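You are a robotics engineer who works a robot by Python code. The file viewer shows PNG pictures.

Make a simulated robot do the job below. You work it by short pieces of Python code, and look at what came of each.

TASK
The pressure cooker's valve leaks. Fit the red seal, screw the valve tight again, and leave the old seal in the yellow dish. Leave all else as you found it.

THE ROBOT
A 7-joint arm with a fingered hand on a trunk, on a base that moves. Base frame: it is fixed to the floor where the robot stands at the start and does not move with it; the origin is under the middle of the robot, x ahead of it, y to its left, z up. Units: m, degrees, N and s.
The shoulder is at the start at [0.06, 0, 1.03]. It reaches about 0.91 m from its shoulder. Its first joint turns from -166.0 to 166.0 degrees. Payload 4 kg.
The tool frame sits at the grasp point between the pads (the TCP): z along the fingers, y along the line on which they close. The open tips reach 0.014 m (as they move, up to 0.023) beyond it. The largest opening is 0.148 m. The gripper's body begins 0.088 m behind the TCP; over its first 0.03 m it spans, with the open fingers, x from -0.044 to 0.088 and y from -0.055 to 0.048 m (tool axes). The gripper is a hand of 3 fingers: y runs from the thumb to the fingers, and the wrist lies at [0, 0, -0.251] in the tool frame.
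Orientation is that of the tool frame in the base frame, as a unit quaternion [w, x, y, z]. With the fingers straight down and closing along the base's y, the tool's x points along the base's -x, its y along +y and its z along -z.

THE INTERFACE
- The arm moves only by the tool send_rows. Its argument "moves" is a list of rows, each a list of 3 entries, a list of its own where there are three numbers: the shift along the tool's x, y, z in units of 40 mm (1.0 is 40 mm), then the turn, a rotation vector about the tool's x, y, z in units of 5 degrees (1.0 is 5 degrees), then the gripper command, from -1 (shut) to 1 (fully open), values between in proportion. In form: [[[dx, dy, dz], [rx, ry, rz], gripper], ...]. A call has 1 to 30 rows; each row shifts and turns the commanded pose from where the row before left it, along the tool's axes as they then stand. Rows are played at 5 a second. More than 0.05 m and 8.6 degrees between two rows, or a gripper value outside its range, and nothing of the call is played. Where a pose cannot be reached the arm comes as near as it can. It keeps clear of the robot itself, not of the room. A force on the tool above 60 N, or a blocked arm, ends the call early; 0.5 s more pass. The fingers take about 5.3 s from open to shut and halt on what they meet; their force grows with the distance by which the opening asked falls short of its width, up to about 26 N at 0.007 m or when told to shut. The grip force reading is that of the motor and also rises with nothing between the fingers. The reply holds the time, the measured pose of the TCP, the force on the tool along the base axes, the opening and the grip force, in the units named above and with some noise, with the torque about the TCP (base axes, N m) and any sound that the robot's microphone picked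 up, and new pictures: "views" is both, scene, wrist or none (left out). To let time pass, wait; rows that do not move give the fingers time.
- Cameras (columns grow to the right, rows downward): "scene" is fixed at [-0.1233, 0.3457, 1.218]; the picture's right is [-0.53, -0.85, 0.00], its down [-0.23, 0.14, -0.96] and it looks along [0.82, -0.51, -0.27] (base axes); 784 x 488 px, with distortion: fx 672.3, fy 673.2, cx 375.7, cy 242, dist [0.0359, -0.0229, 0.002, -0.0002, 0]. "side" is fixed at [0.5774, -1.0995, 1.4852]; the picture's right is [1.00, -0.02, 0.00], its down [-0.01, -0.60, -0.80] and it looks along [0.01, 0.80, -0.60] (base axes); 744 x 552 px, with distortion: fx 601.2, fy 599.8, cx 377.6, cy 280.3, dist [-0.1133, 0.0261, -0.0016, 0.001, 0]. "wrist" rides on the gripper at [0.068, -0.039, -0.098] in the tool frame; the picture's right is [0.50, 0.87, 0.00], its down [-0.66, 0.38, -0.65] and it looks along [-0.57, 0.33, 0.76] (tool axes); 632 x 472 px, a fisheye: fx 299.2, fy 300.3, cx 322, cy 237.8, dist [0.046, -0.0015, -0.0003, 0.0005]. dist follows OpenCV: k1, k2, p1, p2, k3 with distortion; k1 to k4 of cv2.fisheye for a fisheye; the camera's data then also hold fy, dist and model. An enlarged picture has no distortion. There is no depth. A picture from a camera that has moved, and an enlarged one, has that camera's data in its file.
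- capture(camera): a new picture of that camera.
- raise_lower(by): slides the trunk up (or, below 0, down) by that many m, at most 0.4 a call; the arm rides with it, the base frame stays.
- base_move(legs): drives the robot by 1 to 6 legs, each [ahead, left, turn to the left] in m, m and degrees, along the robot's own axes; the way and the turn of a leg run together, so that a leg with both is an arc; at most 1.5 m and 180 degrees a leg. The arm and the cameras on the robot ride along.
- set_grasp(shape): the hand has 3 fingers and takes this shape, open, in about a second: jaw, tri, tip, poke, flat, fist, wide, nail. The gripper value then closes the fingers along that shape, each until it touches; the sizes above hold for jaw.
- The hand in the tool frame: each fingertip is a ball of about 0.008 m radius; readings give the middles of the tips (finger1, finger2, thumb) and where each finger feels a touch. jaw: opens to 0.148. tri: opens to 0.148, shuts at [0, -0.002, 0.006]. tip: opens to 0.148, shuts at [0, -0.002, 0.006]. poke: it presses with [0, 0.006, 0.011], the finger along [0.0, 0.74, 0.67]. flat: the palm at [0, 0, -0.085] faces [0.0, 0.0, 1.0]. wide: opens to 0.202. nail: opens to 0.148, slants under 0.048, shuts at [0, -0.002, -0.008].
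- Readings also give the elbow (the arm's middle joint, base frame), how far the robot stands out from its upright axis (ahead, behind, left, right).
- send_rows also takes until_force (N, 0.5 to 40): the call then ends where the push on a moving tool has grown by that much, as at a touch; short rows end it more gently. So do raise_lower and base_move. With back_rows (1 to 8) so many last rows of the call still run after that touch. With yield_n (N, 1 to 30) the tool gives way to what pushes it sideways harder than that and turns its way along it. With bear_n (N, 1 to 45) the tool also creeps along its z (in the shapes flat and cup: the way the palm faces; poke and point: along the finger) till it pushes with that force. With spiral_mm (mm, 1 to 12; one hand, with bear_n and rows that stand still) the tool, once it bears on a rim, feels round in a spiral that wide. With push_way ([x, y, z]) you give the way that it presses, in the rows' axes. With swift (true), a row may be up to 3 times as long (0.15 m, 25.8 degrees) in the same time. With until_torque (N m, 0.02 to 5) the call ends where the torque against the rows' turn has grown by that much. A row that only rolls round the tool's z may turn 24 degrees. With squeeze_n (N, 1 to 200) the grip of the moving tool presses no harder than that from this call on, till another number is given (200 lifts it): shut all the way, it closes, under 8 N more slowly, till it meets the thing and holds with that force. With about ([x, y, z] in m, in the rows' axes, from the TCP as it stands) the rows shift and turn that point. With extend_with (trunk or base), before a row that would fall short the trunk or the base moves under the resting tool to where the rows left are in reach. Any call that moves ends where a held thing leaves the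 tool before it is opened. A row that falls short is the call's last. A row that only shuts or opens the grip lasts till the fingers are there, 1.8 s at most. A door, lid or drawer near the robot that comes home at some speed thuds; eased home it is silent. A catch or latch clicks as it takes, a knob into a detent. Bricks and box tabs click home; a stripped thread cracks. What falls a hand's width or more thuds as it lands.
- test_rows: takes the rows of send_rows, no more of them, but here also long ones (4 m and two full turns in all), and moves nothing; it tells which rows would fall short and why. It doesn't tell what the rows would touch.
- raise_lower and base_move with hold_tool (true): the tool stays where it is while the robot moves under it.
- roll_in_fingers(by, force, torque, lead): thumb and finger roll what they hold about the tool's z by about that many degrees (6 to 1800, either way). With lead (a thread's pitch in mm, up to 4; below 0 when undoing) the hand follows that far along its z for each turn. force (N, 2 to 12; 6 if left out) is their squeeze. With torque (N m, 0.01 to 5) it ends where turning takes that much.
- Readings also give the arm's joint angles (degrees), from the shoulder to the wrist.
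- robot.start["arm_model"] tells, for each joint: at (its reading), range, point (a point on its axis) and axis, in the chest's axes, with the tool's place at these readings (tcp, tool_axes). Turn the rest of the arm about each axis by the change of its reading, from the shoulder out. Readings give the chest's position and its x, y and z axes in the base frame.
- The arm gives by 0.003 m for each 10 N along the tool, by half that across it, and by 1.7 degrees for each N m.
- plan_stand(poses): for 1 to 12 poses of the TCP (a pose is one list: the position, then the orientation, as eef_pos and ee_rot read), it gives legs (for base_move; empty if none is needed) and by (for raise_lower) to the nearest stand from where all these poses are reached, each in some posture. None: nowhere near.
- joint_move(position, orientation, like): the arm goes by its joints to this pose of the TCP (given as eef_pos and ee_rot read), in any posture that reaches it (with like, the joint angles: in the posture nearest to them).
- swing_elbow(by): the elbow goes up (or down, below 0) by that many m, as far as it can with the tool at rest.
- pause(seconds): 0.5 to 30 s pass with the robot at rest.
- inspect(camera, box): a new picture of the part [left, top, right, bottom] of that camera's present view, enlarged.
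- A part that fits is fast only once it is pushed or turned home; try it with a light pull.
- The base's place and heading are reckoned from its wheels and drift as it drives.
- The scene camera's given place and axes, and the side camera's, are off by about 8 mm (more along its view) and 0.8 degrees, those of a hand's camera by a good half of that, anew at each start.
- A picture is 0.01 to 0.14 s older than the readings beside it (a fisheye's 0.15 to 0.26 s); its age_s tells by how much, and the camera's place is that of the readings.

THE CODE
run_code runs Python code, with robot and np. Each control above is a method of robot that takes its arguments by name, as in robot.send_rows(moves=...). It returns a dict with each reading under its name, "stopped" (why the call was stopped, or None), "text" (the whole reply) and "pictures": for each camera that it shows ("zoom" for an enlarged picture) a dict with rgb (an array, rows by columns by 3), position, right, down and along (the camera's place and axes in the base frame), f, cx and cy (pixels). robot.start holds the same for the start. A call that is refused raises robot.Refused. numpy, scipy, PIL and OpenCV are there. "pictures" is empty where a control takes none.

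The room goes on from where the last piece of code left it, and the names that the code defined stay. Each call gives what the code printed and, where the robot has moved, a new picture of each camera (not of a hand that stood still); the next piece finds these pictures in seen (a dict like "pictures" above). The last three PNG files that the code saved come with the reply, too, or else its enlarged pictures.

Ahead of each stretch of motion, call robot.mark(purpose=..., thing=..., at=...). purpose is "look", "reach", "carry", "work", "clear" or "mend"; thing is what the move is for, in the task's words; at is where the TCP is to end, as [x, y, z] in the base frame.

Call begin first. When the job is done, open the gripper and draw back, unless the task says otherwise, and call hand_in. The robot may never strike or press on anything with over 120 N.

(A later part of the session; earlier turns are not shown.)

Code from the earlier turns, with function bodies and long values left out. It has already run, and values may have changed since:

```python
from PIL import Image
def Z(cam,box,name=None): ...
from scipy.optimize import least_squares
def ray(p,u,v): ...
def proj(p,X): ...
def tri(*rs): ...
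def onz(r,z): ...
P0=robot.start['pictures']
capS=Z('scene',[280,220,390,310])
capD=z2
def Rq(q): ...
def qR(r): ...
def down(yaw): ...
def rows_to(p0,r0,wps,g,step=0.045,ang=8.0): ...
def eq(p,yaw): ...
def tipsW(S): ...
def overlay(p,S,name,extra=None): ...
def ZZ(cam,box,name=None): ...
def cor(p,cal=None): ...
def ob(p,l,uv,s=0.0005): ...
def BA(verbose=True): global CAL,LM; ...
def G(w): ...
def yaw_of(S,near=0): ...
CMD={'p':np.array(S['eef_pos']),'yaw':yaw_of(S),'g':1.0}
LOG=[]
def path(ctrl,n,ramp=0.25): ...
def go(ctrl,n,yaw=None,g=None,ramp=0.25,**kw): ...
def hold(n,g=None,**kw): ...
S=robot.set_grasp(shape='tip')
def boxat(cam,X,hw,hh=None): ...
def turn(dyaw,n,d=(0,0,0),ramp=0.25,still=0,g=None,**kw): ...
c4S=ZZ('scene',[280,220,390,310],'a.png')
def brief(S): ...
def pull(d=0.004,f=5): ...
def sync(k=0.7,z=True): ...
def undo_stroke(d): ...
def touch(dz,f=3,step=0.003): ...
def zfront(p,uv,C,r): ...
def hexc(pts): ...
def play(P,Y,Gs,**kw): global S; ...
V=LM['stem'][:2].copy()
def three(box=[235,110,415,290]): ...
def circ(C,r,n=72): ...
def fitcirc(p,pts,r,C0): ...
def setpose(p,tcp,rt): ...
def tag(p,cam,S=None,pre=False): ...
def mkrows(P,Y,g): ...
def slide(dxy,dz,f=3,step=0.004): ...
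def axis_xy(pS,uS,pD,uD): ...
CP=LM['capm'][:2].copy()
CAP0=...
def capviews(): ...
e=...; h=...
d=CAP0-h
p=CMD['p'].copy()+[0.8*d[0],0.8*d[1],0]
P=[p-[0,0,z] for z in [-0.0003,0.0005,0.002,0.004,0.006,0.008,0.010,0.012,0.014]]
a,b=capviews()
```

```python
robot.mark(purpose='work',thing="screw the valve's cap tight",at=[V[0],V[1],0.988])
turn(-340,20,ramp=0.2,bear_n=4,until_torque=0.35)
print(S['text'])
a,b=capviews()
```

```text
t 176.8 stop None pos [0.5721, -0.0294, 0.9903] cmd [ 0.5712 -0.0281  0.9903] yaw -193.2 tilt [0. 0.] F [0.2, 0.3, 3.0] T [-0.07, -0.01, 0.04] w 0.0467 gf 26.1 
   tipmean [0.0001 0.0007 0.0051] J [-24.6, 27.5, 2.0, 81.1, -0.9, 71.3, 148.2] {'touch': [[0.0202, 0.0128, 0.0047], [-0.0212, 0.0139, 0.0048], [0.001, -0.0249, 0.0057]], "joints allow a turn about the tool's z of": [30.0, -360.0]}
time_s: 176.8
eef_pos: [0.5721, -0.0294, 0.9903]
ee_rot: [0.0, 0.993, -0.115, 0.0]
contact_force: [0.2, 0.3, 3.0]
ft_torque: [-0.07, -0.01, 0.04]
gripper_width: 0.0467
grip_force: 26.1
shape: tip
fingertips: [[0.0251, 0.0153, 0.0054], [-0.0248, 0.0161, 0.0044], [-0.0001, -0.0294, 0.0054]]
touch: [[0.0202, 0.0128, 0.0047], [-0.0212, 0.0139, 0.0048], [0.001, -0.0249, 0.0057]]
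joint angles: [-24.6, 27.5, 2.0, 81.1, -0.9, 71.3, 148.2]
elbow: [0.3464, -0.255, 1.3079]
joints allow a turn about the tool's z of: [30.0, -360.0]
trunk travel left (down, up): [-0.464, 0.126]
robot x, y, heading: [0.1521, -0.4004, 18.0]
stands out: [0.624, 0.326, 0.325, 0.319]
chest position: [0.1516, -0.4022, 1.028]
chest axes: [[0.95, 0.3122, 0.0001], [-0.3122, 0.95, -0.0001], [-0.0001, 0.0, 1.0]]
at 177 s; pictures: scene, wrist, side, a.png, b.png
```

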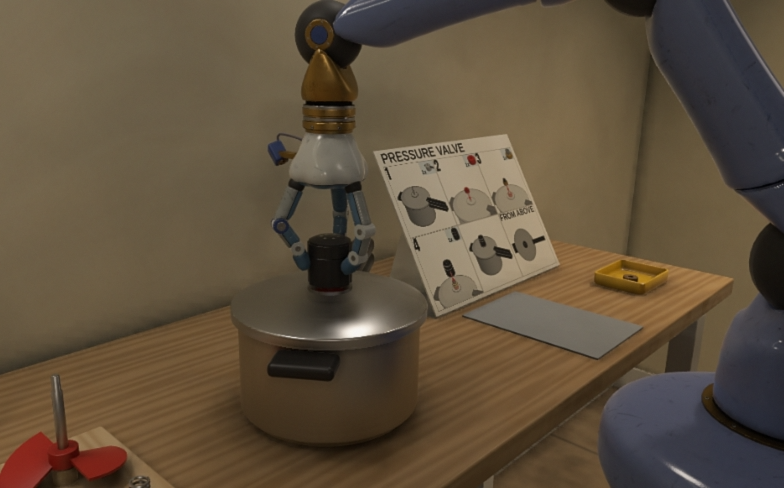

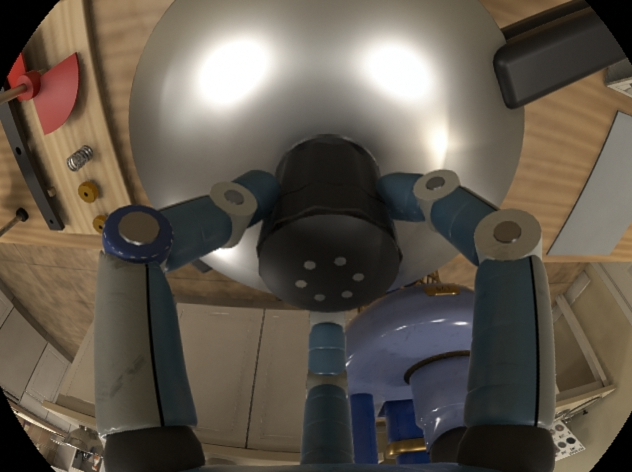

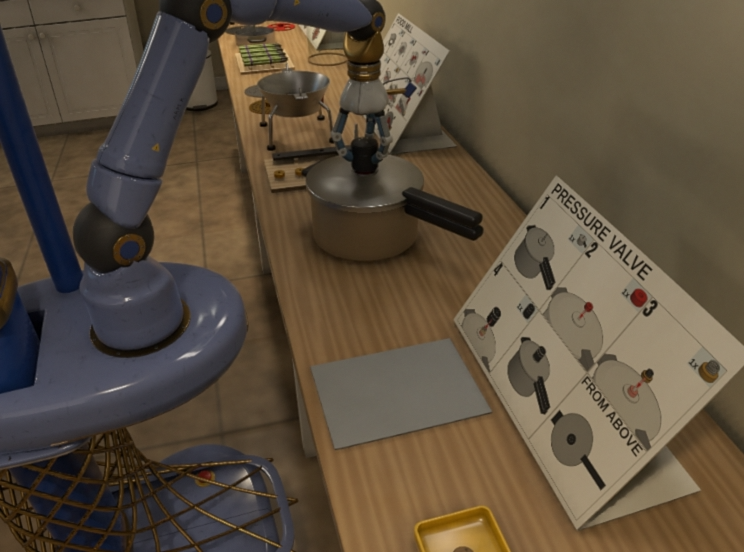

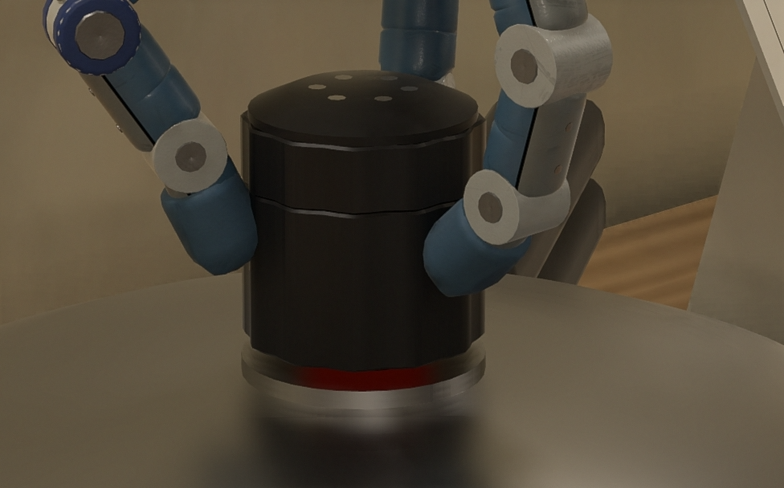

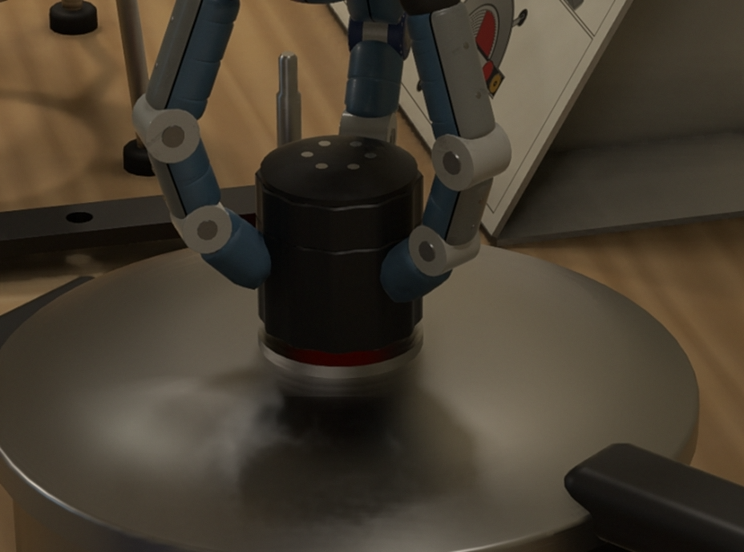

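```python
def do_stroke(ang=310):
    hold(1,g=G(0.063))
    turn(ang,16,ramp=0.15)
    hold(2,g=-1)
    turn(-ang,17,ramp=0.2,bear_n=3,until_torque=0.3)
    return S['stopped']
ims=[]
for i in range(3):
    st_=do_stroke()
    a,b=capviews();ims.append(a['rgb'][:,200:540])
    if st_: break
Image.fromarray(np.hstack(ims+[capS['rgb'][:,200:540]])).save('c.png')
```

```text
t 177.9 stop None pos [0.5725, -0.0308, 0.9879] cmd [ 0.5712 -0.0281  0.9903] yaw -193.0 tilt [0.01 0.11] F [0.1, 0.1, 0.0] T [-0.02, -0.01, 0.02] w 0.0634 gf 0.1 
   tipmean [0.     0.0001 0.0066] J [-24.5, 27.6, 2.1, 81.4, -0.9, 71.0, 147.9] {'mean force': [-0.42, -0.08, 2.11], "joints allow a turn about the tool's z of": [30.0, -360.0]}
t 181.5 stop None pos [0.5726, -0.0312, 0.9881] cmd [ 0.5712 -0.0281  0.9903] yaw 117.1 tilt [-0.06 -0.1 ] F [-0.6, 0.4, 0.8] T [0.06, -0.04, 0.02] w 0.0629 gf 0.0 
   tipmean [ 0.0004 -0.0003  0.0062] J [12.9, 42.7, 65.3, 81.2, -38.6, 80.4, -136.2] {"joints allow a turn about the tool's z of": [340.0, -50.0]}
t 183.0 stop None pos [0.5725, -0.0299, 0.9877] cmd [ 0.5712 -0.0281  0.9903] yaw 116.8 tilt [ 0.04 -0.16] F [2.5, 2.6, -0.1] T [-0.03, -0.05, 0.02] w 0.045 gf 26.1 
   tipmean [0.0002 0.0003 0.0052] J [12.9, 42.7, 65.2, 81.2, -38.6, 80.3, -136.0] {'mean force': [0.61, 0.51, 0.16], 'touch': [[0.0211, 0.0132, 0.0046], [-0.0216, 0.0134, 0.0043], [0.0001, -0.0244, 0.0057]], "joints allow a turn about the tool's z of": [340.0, -50.0]}
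t 186.8 stop None pos [0.5712, -0.0298, 0.9864] cmd [ 0.5712 -0.0281  0.9864] yaw -193.3 tilt [-0.11  0.01] F [1.1, 2.8, 2.1] T [0.03, -0.03, 0.05] w 0.0455 gf 25.9 
   tipmean [-0.      0.0001  0.005 ] J [-28.0, 27.8, -2.9, 81.5, 1.6, 70.8, 146.5] {'touch': [[0.0202, 0.0126, 0.0052], [-0.0212, 0.0129, 0.0048], [-0.0003, -0.0244, 0.0047]], "joints allow a turn about the tool's z of": [30.0, -360.0]}
t 188.4 stop None pos [0.5711, -0.0297, 0.9861] cmd [ 0.5712 -0.0281  0.9864] yaw -193.4 tilt [-0.11  0.01] F [-0.4, -0.2, -0.4] T [-0.02, -0.01, 0.0] w 0.0644 gf 0.1 
   tipmean [-0.0001 -0.0004  0.0055] J [-28.1, 27.8, -2.9, 81.5, 1.5, 70.8, 146.6] {'mean force': [0.19, 0.23, 0.74], "joints allow a turn about the tool's z of": [30.0, -360.0]}
t 192.1 stop None pos [0.5704, -0.0295, 0.9844] cmd [ 0.5712 -0.0281  0.9864] yaw 117.1 tilt [-0.16 -0.04] F [0.4, -1.4, 0.1] T [-0.01, 0.01, -0.01] w 0.0644 gf 0.1 
   tipmean [-0.0001 -0.0003  0.0055] J [10.7, 40.2, 59.8, 81.7, -34.6, 78.0, -138.6] {"joints allow a turn about the tool's z of": [340.0, -50.0]}
t 194.2 stop None pos [0.5712, -0.0301, 0.9839] cmd [ 0.5712 -0.0281  0.9864] yaw 116.7 tilt [-0.32 -0.07] F [0.3, -2.6, -1.7] T [-0.02, 0.03, -0.06] w 0.0466 gf 26.0 
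   tipmean [0.0009 0.0002 0.0049] J [10.7, 40.2, 59.7, 81.6, -34.6, 78.0, -138.4] {'mean force': [0.44, -0.22, -0.04], 'touch': [[0.0223, 0.0143, 0.005], [-0.0208, 0.0118, 0.0049], [-0.0014, -0.0244, 0.0053]], "joints allow a turn about the tool's z of": [340.0, -50.0]}
t 198.0 stop None pos [0.5705, -0.0294, 0.983] cmd [ 0.5712 -0.0281  0.983 ] yaw -193.3 tilt [-0.19  0.37] F [0.5, -1.6, 2.8] T [-0.02, 0.03, 0.01] w 0.0468 gf 25.8 
   tipmean [0.0007 0.     0.0052] J [-30.9, 28.0, -7.2, 82.2, 4.0, 70.0, 144.7] {'touch': [[0.0207, 0.014, 0.0047], [-0.0198, 0.0124, 0.0042], [-0.0013, -0.0251, 0.0056]], "joints allow a turn about the tool's z of": [30.0, -360.0]}
t 199.7 stop None pos [0.5706, -0.0286, 0.9805] cmd [ 0.5712 -0.0281  0.983 ] yaw -193.1 tilt [-0.29  0.49] F [-0.1, -0.6, -1.0] T [-0.02, -0.04, -0.01] w 0.0642 gf 0.1 
   tipmean [-0.0001  0.0004  0.0047] J [-30.8, 28.1, -7.1, 82.5, 3.9, 69.6, 144.4] {'mean force': [0.06, -0.17, 1.03], "joints allow a turn about the tool's z of": [30.0, -360.0]}
t 203.3 stop None pos [0.571, -0.03, 0.981] cmd [ 0.5712 -0.0281  0.983 ] yaw 116.9 tilt [-0.1   0.06] F [-0.1, 0.0, 0.1] T [0.02, 0.0, 0.03] w 0.0642 gf 0.1 
   tipmean [-0.0001  0.0004  0.0047] J [8.9, 38.0, 55.1, 82.5, -31.3, 75.7, -140.6] {"joints allow a turn about the tool's z of": [340.0, -50.0]}
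t 204.9 stop None pos [0.5709, -0.0312, 0.9805] cmd [ 0.5712 -0.0281  0.983 ] yaw 116.8 tilt [-0.2   0.12] F [0.7, 0.1, -0.5] T [-0.06, 0.02, -0.01] w 0.0465 gf 26.0 
   tipmean [ 0.0001 -0.0006  0.0053] J [8.8, 38.0, 55.0, 82.5, -31.3, 75.7, -140.4] {'mean force': [0.34, -0.2, -0.25], 'touch': [[0.0222, 0.0126, 0.0047], [-0.022, 0.012, 0.0051], [-0.0006, -0.0255, 0.0047]], "joints allow a turn about the tool's z of": [340.0, -50.0]}
t 208.7 stop None pos [0.5704, -0.0301, 0.9788] cmd [ 0.5712 -0.0281  0.9788] yaw -193.6 tilt [0. 0.] F [0.1, -1.0, 4.3] T [0.0, 0.02, 0.04] w 0.0467 gf 25.4 
   tipmean [0.0001 0.0007 0.005 ] J [-33.6, 28.3, -10.9, 82.6, 5.5, 69.6, 143.9] {'touch': [[0.021, 0.0136, 0.0046], [-0.0211, 0.0121, 0.0051], [-0.0004, -0.0251, 0.0049]], "joints allow a turn about the tool's z of": [60.0, -360.0]}
at 209 s; pictures: scene, wrist, side, a.png, b.png, c.png
```

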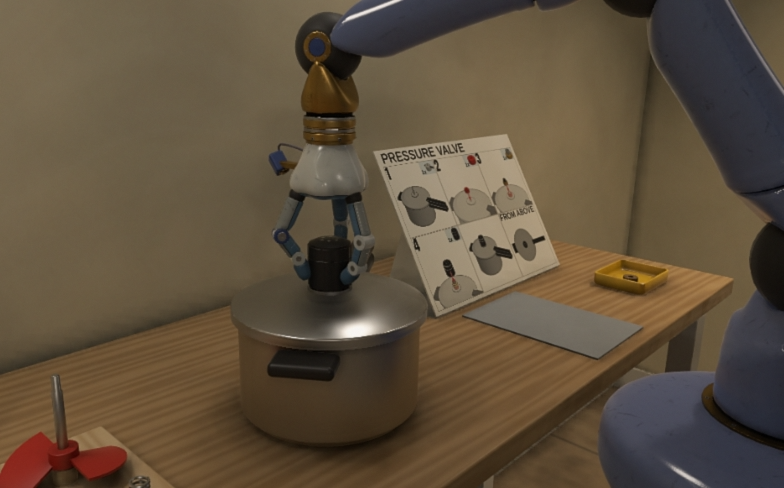

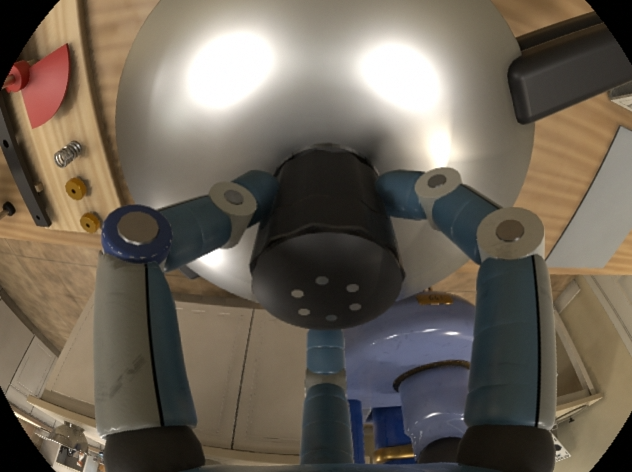

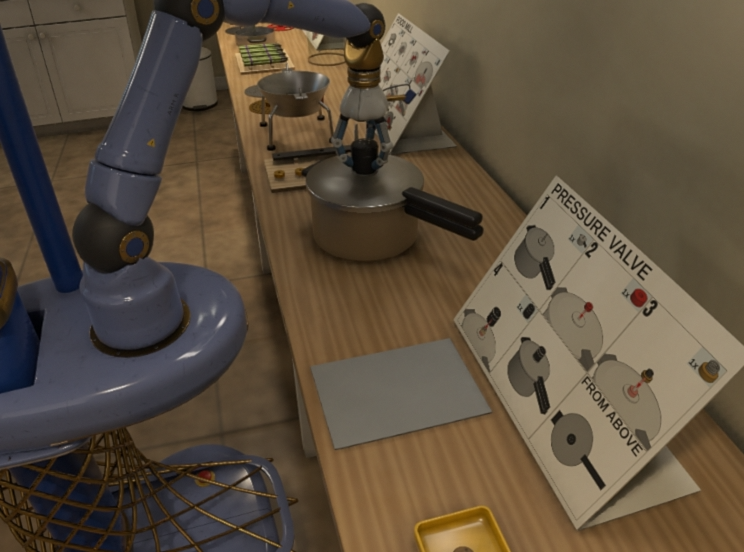

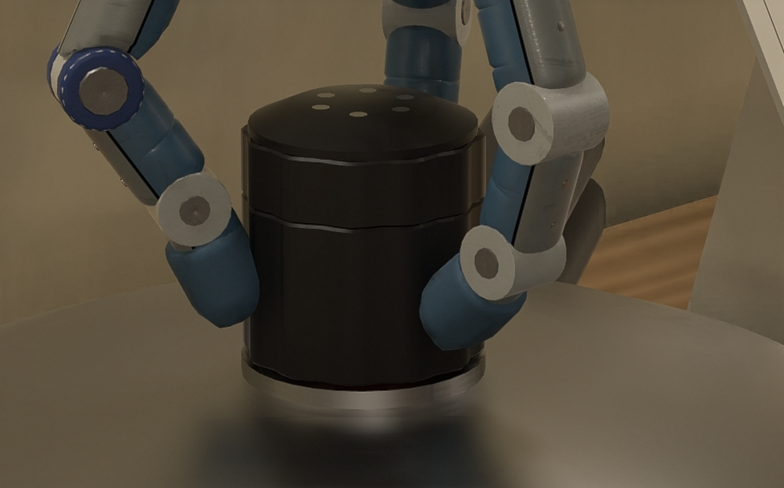

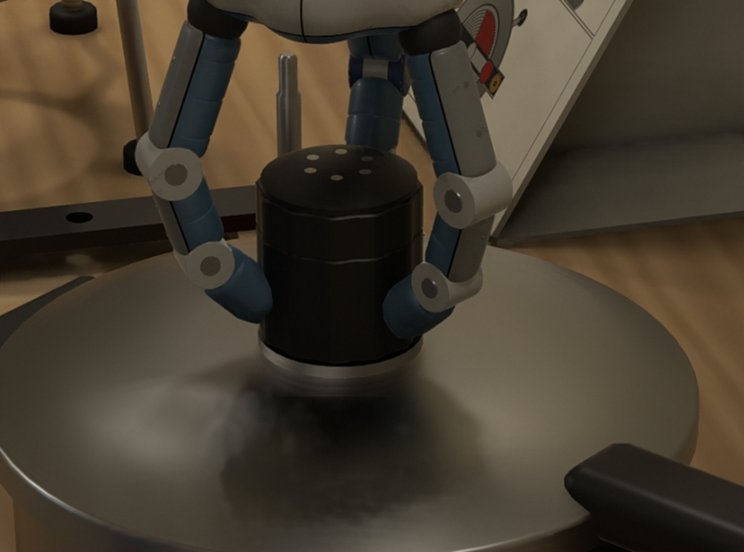

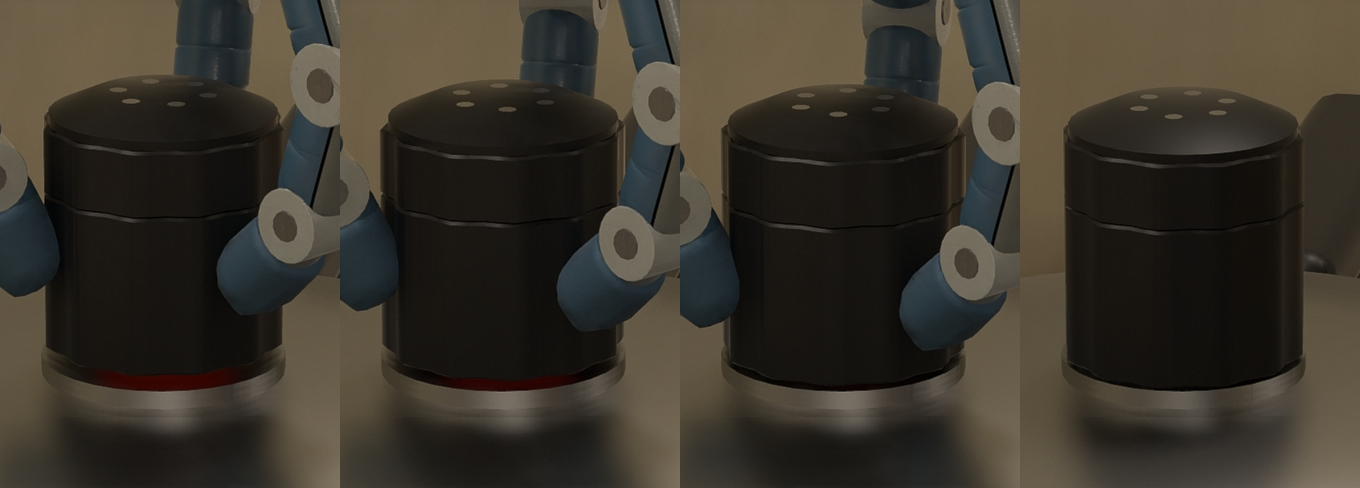

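```python
hold(1,g=G(0.063))
turn(250,13,d=(0,0,0.010),ramp=0.17)
hold(2,g=-1)
y0=yaw_of(S,CMD['yaw']);CMD['yaw']=y0
steps=[6,14,20,20,20,18,14,10,8,6]+[5]*20
Y=CMD['yaw']-np.cumsum(steps)
play([CMD['p']]*len(Y),Y,[-1]*len(Y),bear_n=3,until_torque=0.25)
print(S['text'],'turned',y0-CMD['yaw'])
a,b=capviews()
```

```text
t 209.8 stop None pos [0.5707, -0.0297, 0.9781] cmd [ 0.5712 -0.0281  0.9788] yaw -193.4 tilt [0. 0.] F [0.0, 0.5, 0.1] T [-0.02, 0.0, 0.03] w 0.0626 gf 0.1 
   tipmean [-0.0001  0.0003  0.006 ] J [-33.6, 28.3, -10.8, 82.8, 5.4, 69.4, 143.7] {'mean force': [0.54, -0.2, 2.29], "joints allow a turn about the tool's z of": [60.0, -360.0]}
t 212.8 stop None pos [0.5708, -0.0301, 0.9878] cmd [ 0.5712 -0.0281  0.9888] yaw 57.1 tilt [0.1  0.05] F [-0.2, -0.6, -0.4] T [-0.06, -0.02, -0.02] w 0.0621 gf 0.0 
   tipmean [0.0001 0.0006 0.0059] J [-1.3, 31.8, 37.1, 81.5, -19.3, 73.1, -89.1] {"joints allow a turn about the tool's z of": [280.0, -110.0]}
t 214.9 stop None pos [0.5706, -0.0296, 0.9876] cmd [ 0.5712 -0.0281  0.9888] yaw 57.1 tilt [-0.1  -0.05] F [-0.9, -0.8, 0.9] T [0.04, -0.05, 0.06] w 0.0449 gf 25.6 
   tipmean [-0.0001  0.0005  0.0048] J [-1.4, 31.8, 37.0, 81.6, -19.3, 73.0, -88.9] {'mean force': [0.08, 0.09, 0.21], 'touch': [[0.0207, 0.0123, 0.0047], [-0.0218, 0.0121, 0.0053], [-0.0002, -0.0244, 0.0044]], "joints allow a turn about the tool's z of": [280.0, -110.0]}
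t 218.8 stop stopped in row 16: the torque grew by the amount asked; the commanded pose is now the measured one pos [0.5712, -0.0309, 0.986] cmd [ 0.5712 -0.0281  0.986 ] yaw -105.3 tilt [-0.27 -0.21] F [1.7, -1.3, -0.4] T [0.03, 0.0, 0.23] w 0.045 gf 25.9 
   tipmean [-0.0003 -0.0006  0.0049] J [-23.4, 27.8, 3.6, 81.5, -1.8, 71.0, 60.6] {'touch': [[0.0213, 0.0109, 0.0048], [-0.0219, 0.0121, 0.0051], [0.0011, -0.025, 0.0047]], "joints allow a turn about the tool's z of": [120.0, -270.0]}
time_s: 218.8
eef_pos: [0.5712, -0.0309, 0.986]
ee_rot: [0.0, 0.795, 0.607, -0.003]
contact_force: [1.7, -1.3, -0.4]
ft_torque: [0.03, 0.0, 0.23]
gripper_width: 0.045
grip_force: 25.9
shape: tip
fingertips: [[0.0244, 0.0137, 0.0044], [-0.0254, 0.015, 0.0046], [0.0002, -0.0304, 0.0056]]
touch: [[0.0213, 0.0109, 0.0048], [-0.0219, 0.0121, 0.0051], [0.0011, -0.025, 0.0047]]
joint angles: [-23.4, 27.8, 3.6, 81.5, -1.8, 71.0, 60.6]
elbow: [0.3523, -0.255, 1.3113]
joints allow a turn about the tool's z of: [120.0, -270.0]
trunk travel left (down, up): [-0.464, 0.126]
robot x, y, heading: [0.1521, -0.4004, 18.0]
stands out: [0.58, 0.326, 0.33, 0.319]
chest position: [0.1515, -0.4022, 1.0291]
chest axes: [[0.9499, 0.3125, -0.0003], [-0.3125, 0.9499, 0.0001], [0.0003, 0.0, 1.0]]
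stopped in row 16: the torque grew by the amount asked; the commanded pose is now the measured one turned 162.35006290698982
at 219 s; pictures: scene, wrist, side, a.png, b.png
```

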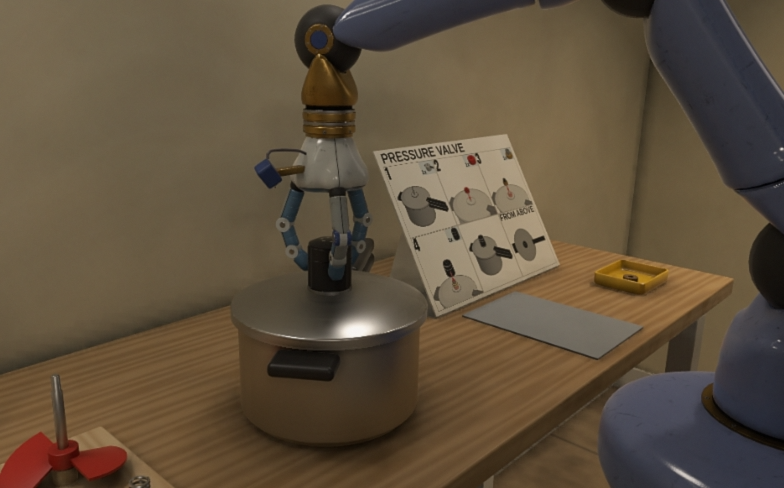

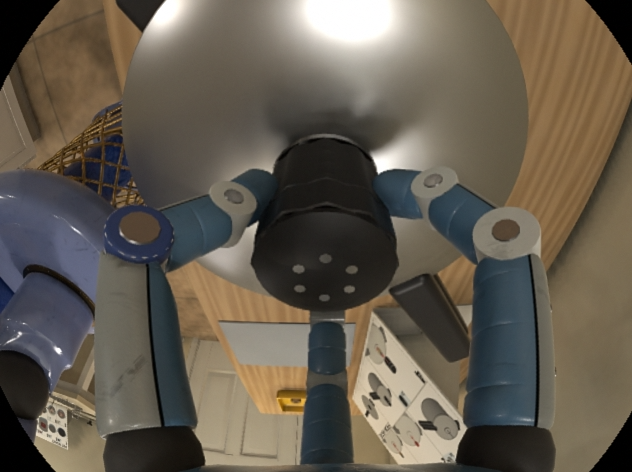

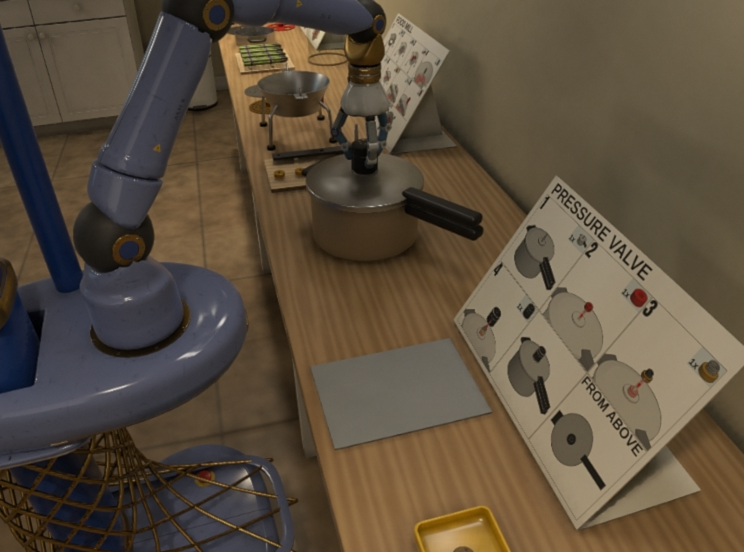

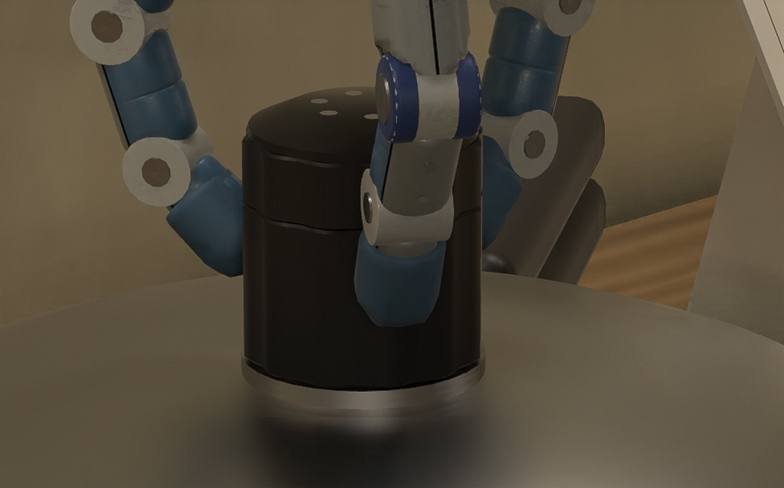

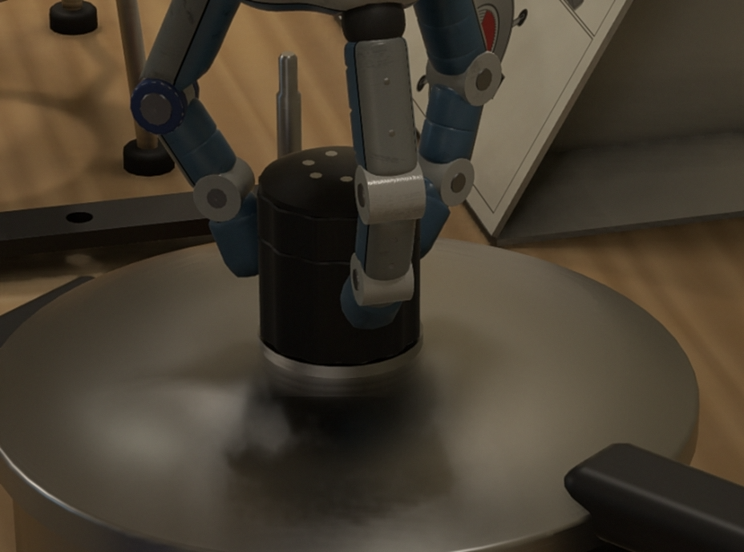

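```python
def blob(p,uv,w=13,h=5):
    g=p['rgb'].astype(float).mean(2);u,v=int(round(uv[0])),int(round(uv[1]))
    s=g[v-h:v+h+1,u-w:u+w+1];lo=np.percentile(s,35);hi=np.percentile(s,93);m=np.clip((s-lo)/(hi-lo)-0.25,0,0.6)
    yy,xx=np.mgrid[-h:h+1,-w:w+1];return u+(m*xx).sum()/m.sum(),v+(m*yy).sum()/m.sum()
def dotfit(p,uvs,r=None):
    q=cor(p);pts=np.array([blob(p,uv) for uv in uvs])
    w=np.array([onz(ray(q,*uv),CAP0[2])[:2]-CAP0[:2] for uv in pts]);w0=np.arctan2(w[0,1],w[0,0])
    def f(x):
        an=x[0]-np.radians(60)*np.arange(len(pts));rr=r or x[3]
        X=CAP0+np.c_[rr*np.cos(an),rr*np.sin(an),x[1]+0*an]+x[2]*q['right']
        return np.r_[(proj(q,X)-pts).ravel(),(x[3]-0.01)]
    s=least_squares(f,[w0,0,0,0.01],x_scale=[1,.001,.001,.001]);return round(np.degrees(s.x[0])%60,1),s.x[1:]*1000,np.abs(s.fun).max().round(2)
o=dotfit(capS,[(329,97),(372,93),(406,101),(397,113),(353,116.5),(319,108.5)]);print(o)
for i in range(3):
    a=ZZ('scene',[280,220,390,310]);print(dotfit(a,[(328,113),(319,101),(353,93)],o[1][2]/1000))
print(dotfit(capS,[(353,116.5),(319,108.5),(329,97)],o[1][2]/1000))
def dome(p):
    g=p['rgb'].astype(float)[:,:,0];out=[]
    for u in range(270,340,4):
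        col=g[70:135,u-1:u+2].mean(1);th=0.5*(col[:5].mean()+col[np.argmin(np.diff(col))+4]);i=np.argmax(col<th);out.append(70+i-1+(col[i-1]-th)/(col[i-1]-col[i]))
    return np.array(out)
dd=dome(a)-dome(capS);print(dd.round(2),np.median(dd))
```

```text
(np.float64(19.9), array([0.1709, 0.0561, 9.9955]), np.float64(0.57))
(np.float64(44.0), array([ 0.2176,  0.0557, 10.    ]), np.float64(0.62))
(np.float64(44.1), array([ 0.2178,  0.0507, 10.    ]), np.float64(0.61))
(np.float64(44.0), array([ 0.2144,  0.06  , 10.    ]), np.float64(0.6))
(np.float64(19.8), array([ 0.1573,  0.0737, 10.    ]), np.float64(0.21))
[-0.13 -0.12 -0.16 -0.17 -0.23 -0.12 -0.02 -0.06 -0.05 -0.07 -0.8  -0.69 -1.28  0.46  1.32  3.73  3.94 -0.11] -0.11700510595157709
at 219 s; pictures: 278_zoom.png, 279_zoom.png, 280_zoom.png
```

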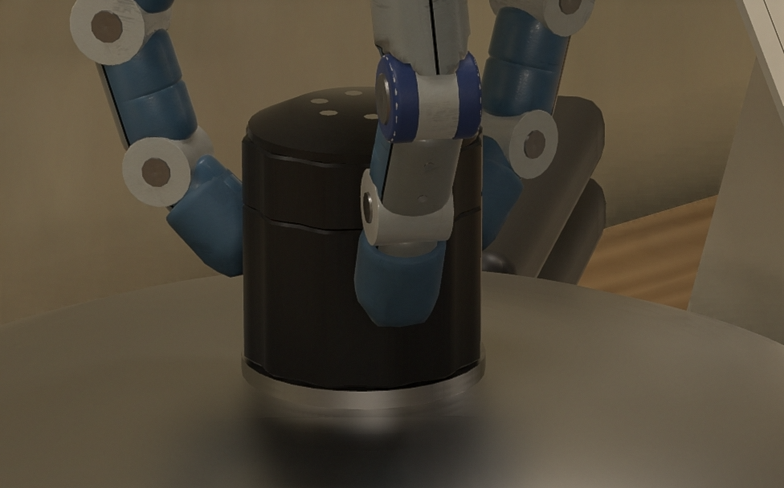

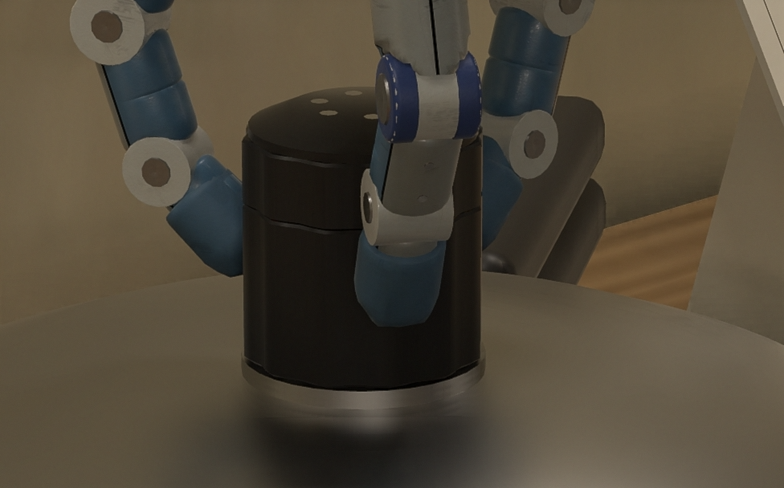

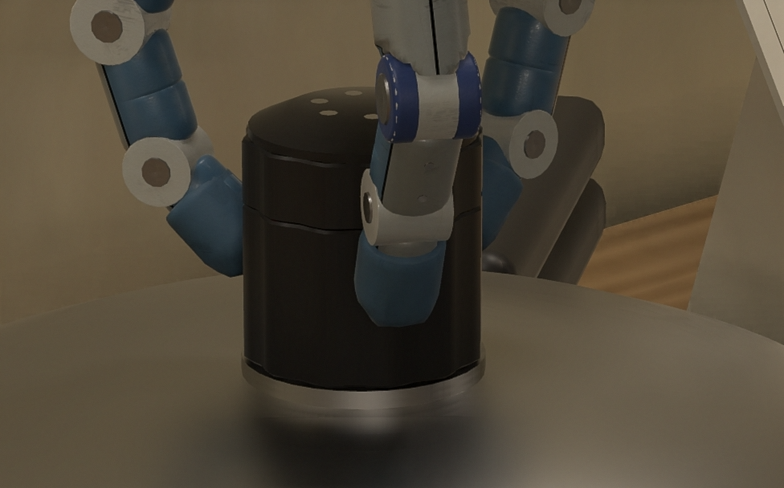

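```python
y1=CMD['yaw']
steps=[2]*7+[0,0]
Y=CMD['yaw']-np.cumsum(steps)
play([CMD['p']]*len(Y),Y,[-1]*len(Y),until_torque=0.27)
print(S['text'],'turned',y1-yaw_of(S,y1))
a,b=capviews()
```

```text
t 221.5 stop stopped in row 6: the torque grew by the amount asked; the commanded pose is now the measured one pos [0.5711, -0.0314, 0.986] cmd [ 0.5712 -0.0281  0.986 ] yaw -114.5 tilt [-0.19 -0.12] F [0.9, -0.6, -0.2] T [0.04, 0.03, 0.41] w 0.0454 gf 25.9 
   tipmean [ 0.0002 -0.0002  0.0052] J [-24.6, 27.8, 1.8, 81.5, -0.8, 71.0, 69.1] {'touch': [[0.0222, 0.011, 0.0057], [-0.0202, 0.0114, 0.0049], [0.001, -0.0242, 0.0048]], "joints allow a turn about the tool's z of": [110.0, -280.0]}
time_s: 221.5
eef_pos: [0.5711, -0.0314, 0.986]
ee_rot: [0.0, 0.841, 0.541, -0.002]
contact_force: [0.9, -0.6, -0.2]
ft_torque: [0.04, 0.03, 0.41]
gripper_width: 0.0454
grip_force: 25.9
shape: tip
fingertips: [[0.0259, 0.0148, 0.0054], [-0.0254, 0.015, 0.0046], [0.0002, -0.0304, 0.0056]]
touch: [[0.0222, 0.011, 0.0057], [-0.0202, 0.0114, 0.0049], [0.001, -0.0242, 0.0048]]
joint angles: [-24.6, 27.8, 1.8, 81.5, -0.8, 71.0, 69.1]
elbow: [0.345, -0.2545, 1.3096]
joints allow a turn about the tool's z of: [110.0, -280.0]
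trunk travel left (down, up): [-0.464, 0.126]
robot x, y, heading: [0.1521, -0.4004, 18.0]
stands out: [0.583, 0.326, 0.327, 0.319]
chest position: [0.1513, -0.4022, 1.0292]
chest axes: [[0.95, 0.3123, -0.0001], [-0.3123, 0.95, 0.0], [0.0001, 0.0, 1.0]]
stopped in row 6: the torque grew by the amount asked; the commanded pose is now the measured one turned 9.219893820229899
at 221 s; pictures: scene, wrist, side, a.png, b.png
```

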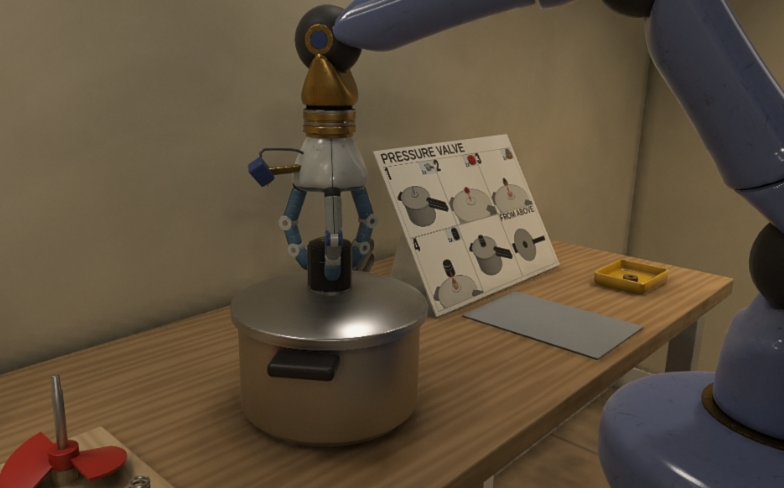

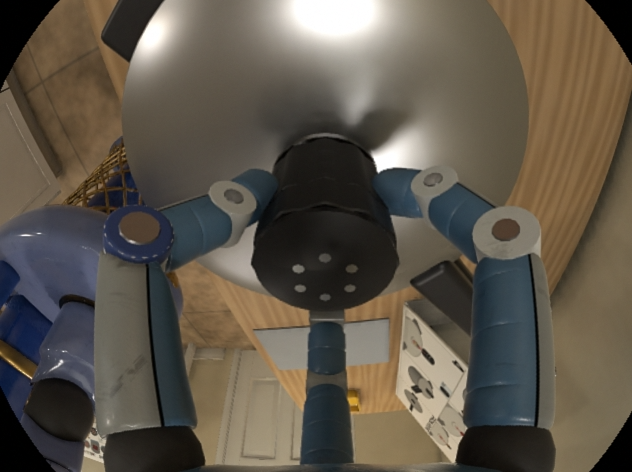

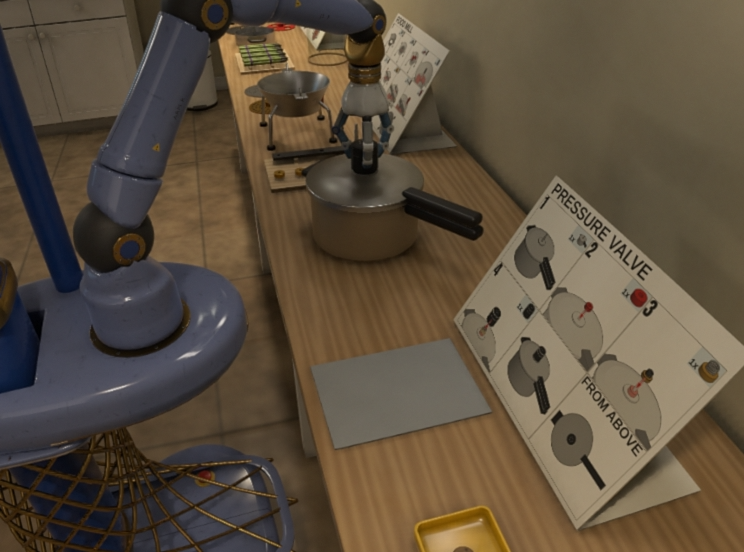

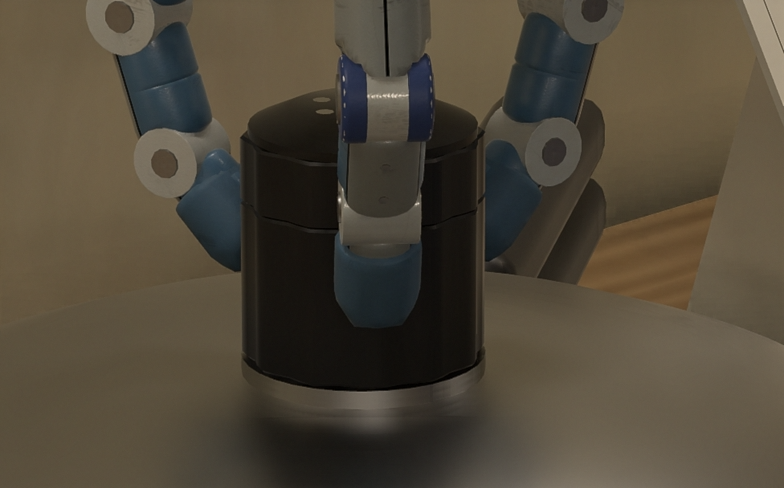

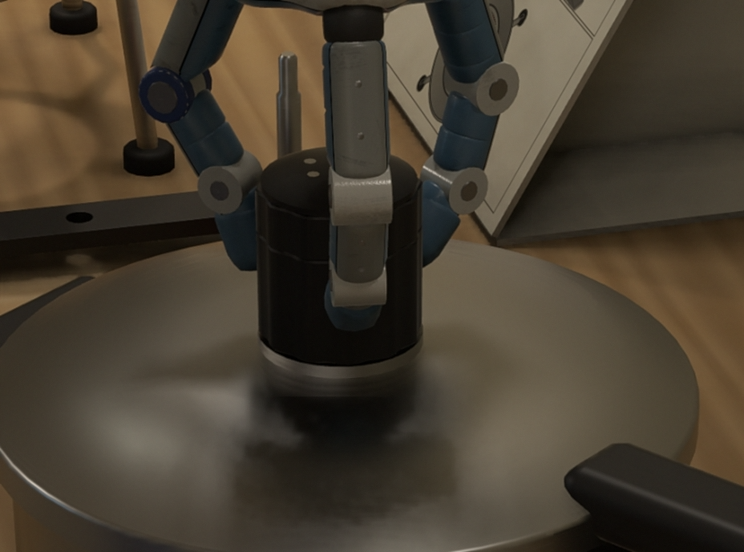

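```python
ims=[ZZ('scene',[280,220,390,310]) for i in range(4)]
for p in ims: print(dotfit(p,[(324,111.5),(322,99.5)],0.01),(dome(p)-dome(capS))[:10].mean().round(3))
print(dotfit(capS,[(319,108.5),(329,97)],0.01),dotfit(capS,[(353,116.5),(319,108.5)],0.01))
print('340deg open',dotfit(c4S,[(338,110),(317,99),(343,89)],0.01),(dome(c4S)-dome(capS))[:10].mean().round(3))
df=np.abs(seen['side']['rgb'].astype(int)-P0['side']['rgb']).astype(np.uint8)[120:280,290:500]
Image.fromarray(np.clip(df.astype(int)*4,0,255).astype(np.uint8)).resize((840,640)).save('a.png')
```

```text
(np.float64(36.9), array([ 0.1764,  0.1701, 10.    ]), np.float64(0.03)) 0.034
(np.float64(37.0), array([ 0.1778,  0.1674, 10.    ]), np.float64(0.02)) 0.023
(np.float64(36.9), array([ 0.1686,  0.1653, 10.    ]), np.float64(0.01)) 0.03
(np.float64(37.1), array([ 0.1785,  0.1663, 10.    ]), np.float64(0.01)) 0.015
(np.float64(19.9), array([ 0.1693,  0.079 , 10.    ]), np.float64(0.16)) (np.float64(19.8), array([ 0.1346,  0.0795, 10.    ]), np.float64(0.02))
340deg open (np.float64(58.8), array([ 1.3697,  0.1163, 10.    ]), np.float64(0.56)) -5.037
at 221 s; pictures: a.png
```

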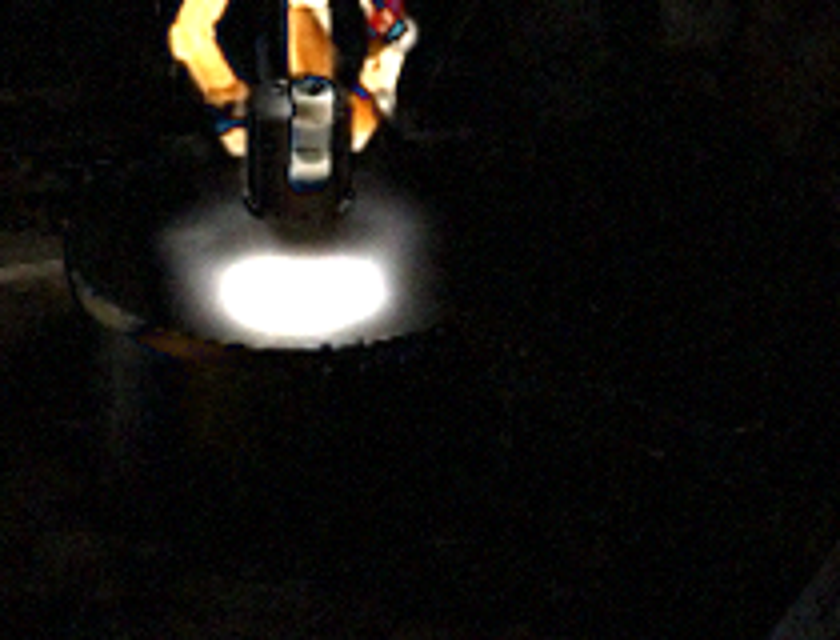

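```python
y1=CMD['yaw']
Y=CMD['yaw']-np.cumsum([1.5,1.5,1.0,0,0])
play([CMD['p']]*len(Y),Y,[-1]*len(Y),until_torque=0.2)
print(S['text'],'turned',y1-yaw_of(S,y1))
a,b=capviews();print(dotfit(a,[(323,111),(323,99)],0.01),(dome(a)-dome(capS))[:10].mean().round(3))
```

```text
t 222.6 stop stopped in row 4: the torque grew by the amount asked; the commanded pose is now the measured one pos [0.5714, -0.0323, 0.9856] cmd [ 0.5712 -0.0281  0.9856] yaw -116.4 tilt [-0.32  0.07] F [0.0, -1.0, 0.6] T [0.03, 0.02, 0.54] w 0.0455 gf 26.2 
   tipmean [ 0.0011 -0.0012  0.0051] J [-24.7, 27.7, 1.4, 81.7, -0.5, 70.9, 70.8] {'touch': [[0.0239, 0.0103, 0.005], [-0.0206, 0.0115, 0.0051], [0.0009, -0.0263, 0.0054]], "joints allow a turn about the tool's z of": [110.0, -280.0]}
time_s: 222.6
eef_pos: [0.5714, -0.0323, 0.9856]
ee_rot: [-0.002, 0.85, 0.527, -0.002]
contact_force: [0.0, -1.0, 0.6]
ft_torque: [0.03, 0.02, 0.54]
gripper_width: 0.0455
grip_force: 26.2
shape: tip
fingertips: [[0.0276, 0.0131, 0.0051], [-0.0246, 0.0138, 0.0046], [0.0002, -0.0304, 0.0056]]
touch: [[0.0239, 0.0103, 0.005], [-0.0206, 0.0115, 0.0051], [0.0009, -0.0263, 0.0054]]
joint angles: [-24.7, 27.7, 1.4, 81.7, -0.5, 70.9, 70.8]
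elbow: [0.3482, -0.2523, 1.3116]
joints allow a turn about the tool's z of: [110.0, -280.0]
trunk travel left (down, up): [-0.464, 0.126]
robot x, y, heading: [0.1521, -0.4004, 18.0]
stands out: [0.583, 0.326, 0.326, 0.319]
chest position: [0.1514, -0.4022, 1.0292]
chest axes: [[0.95, 0.3122, -0.0001], [-0.3122, 0.95, 0.0], [0.0001, 0.0, 1.0]]
stopped in row 4: the torque grew by the amount asked; the commanded pose is now the measured one turned 1.9070484604163624
(np.float64(32.9), array([ 0.0103,  0.6785, 10.    ]), np.float64(0.12)) 0.034
at 223 s; pictures: scene, wrist, side, a.png, b.png
```

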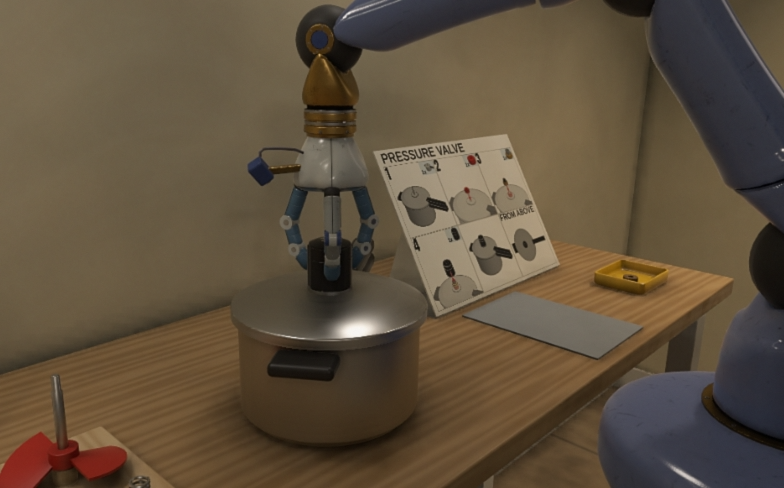

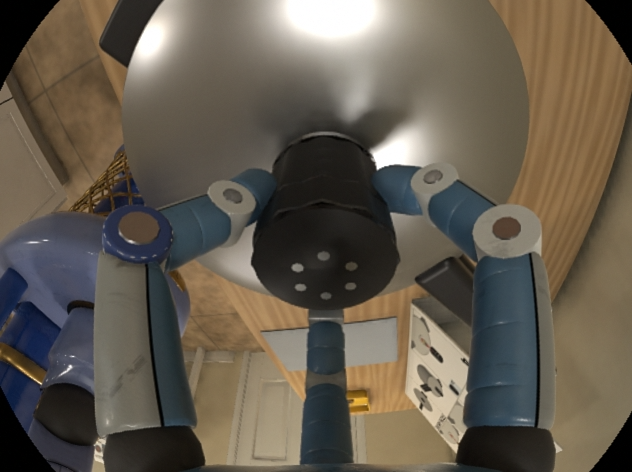

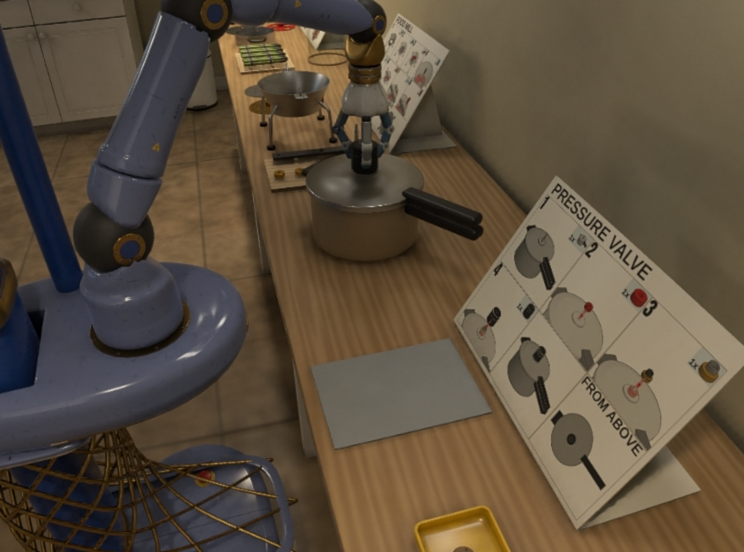

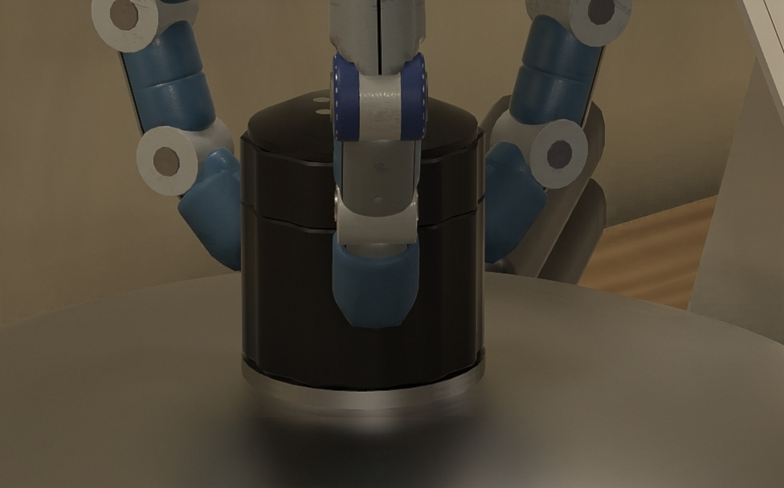

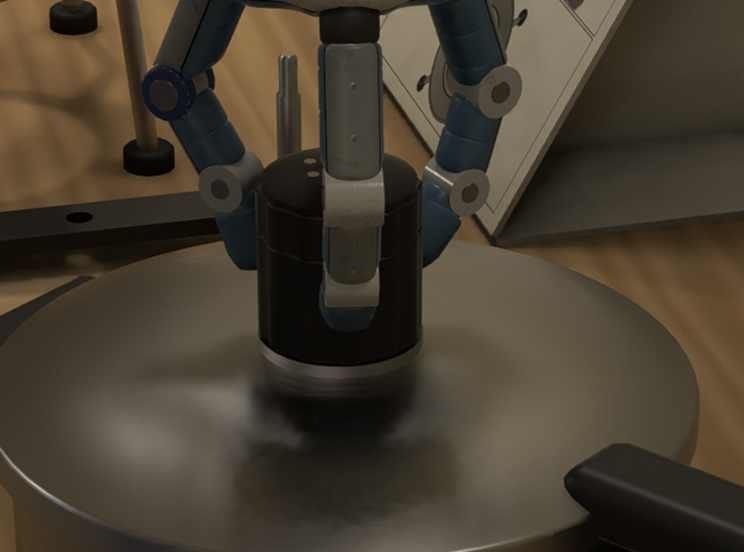

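```python
CMD['p']=np.array(S['eef_pos'])
E=[0.46,-0.14,1.11]
robot.mark(purpose='clear',thing="the tightened valve",at=E)
hold(1,g=G(0.066))
p=CMD['p']
P,s=path([[p[0],p[1],1.06],[p[0],p[1],1.11],E],14,0.3)
play(P,[CMD['yaw']]*14,[G(w) for w in np.linspace(0.072,0.148,14)])
a=ZZ('scene',[280,220,390,310],'a.png');b=ZZ('scene',[580,245,690,305],'b.png')
print(dotfit(a,[(324,111.5),(322,99.5),(360,93),(400,97),(404,109),(366,117)]),o)
df=np.abs(robot.capture(camera='side')['pictures']['side']['rgb'].astype(int)-P0['side']['rgb'])
Image.fromarray(np.clip(df*3,0,255).astype(np.uint8)).save('c.png')
print([ (s['time_s'],k,v) for s in LOG for k,v in s.items() if 'sound' in k or 'heard' in k])
```

```text
t 224.3 stop None pos [0.5714, -0.0322, 0.9852] cmd [ 0.5714 -0.0323  0.9856] yaw -117.3 tilt [-0.45 -0.14] F [-0.3, -1.0, 0.0] T [0.01, 0.0, -0.01] w 0.0667 gf 0.1 
   tipmean [ 0.0003 -0.0005  0.0061] J [-24.8, 27.8, 1.3, 81.7, -0.4, 70.9, 71.7] {'mean force': [0.1, -0.22, 0.33], "joints allow a turn about the tool's z of": [110.0, -280.0]}
t 227.6 stop None pos [0.4602, -0.139, 1.1089] cmd [ 0.46 -0.14  1.11] yaw -117.3 tilt [-0.45 -0.14] F [0.3, -0.6, -0.1] T [0.0, 0.03, 0.06] w 0.1465 gf 0.0 
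   tipmean [-0.0003 -0.0001  0.0059] J [-24.5, -1.5, 1.3, 98.9, 0.2, 82.9, 71.4] {"joints allow a turn about the tool's z of": [100.0, -240.0]}
(np.float64(36.3), array([0.1436, 0.0451, 9.9743]), np.float64(0.57)) (np.float64(19.9), array([0.1709, 0.0561, 9.9955]), np.float64(0.57))
[]
at 228 s; pictures: scene, wrist, side, a.png, b.png, c.png
```

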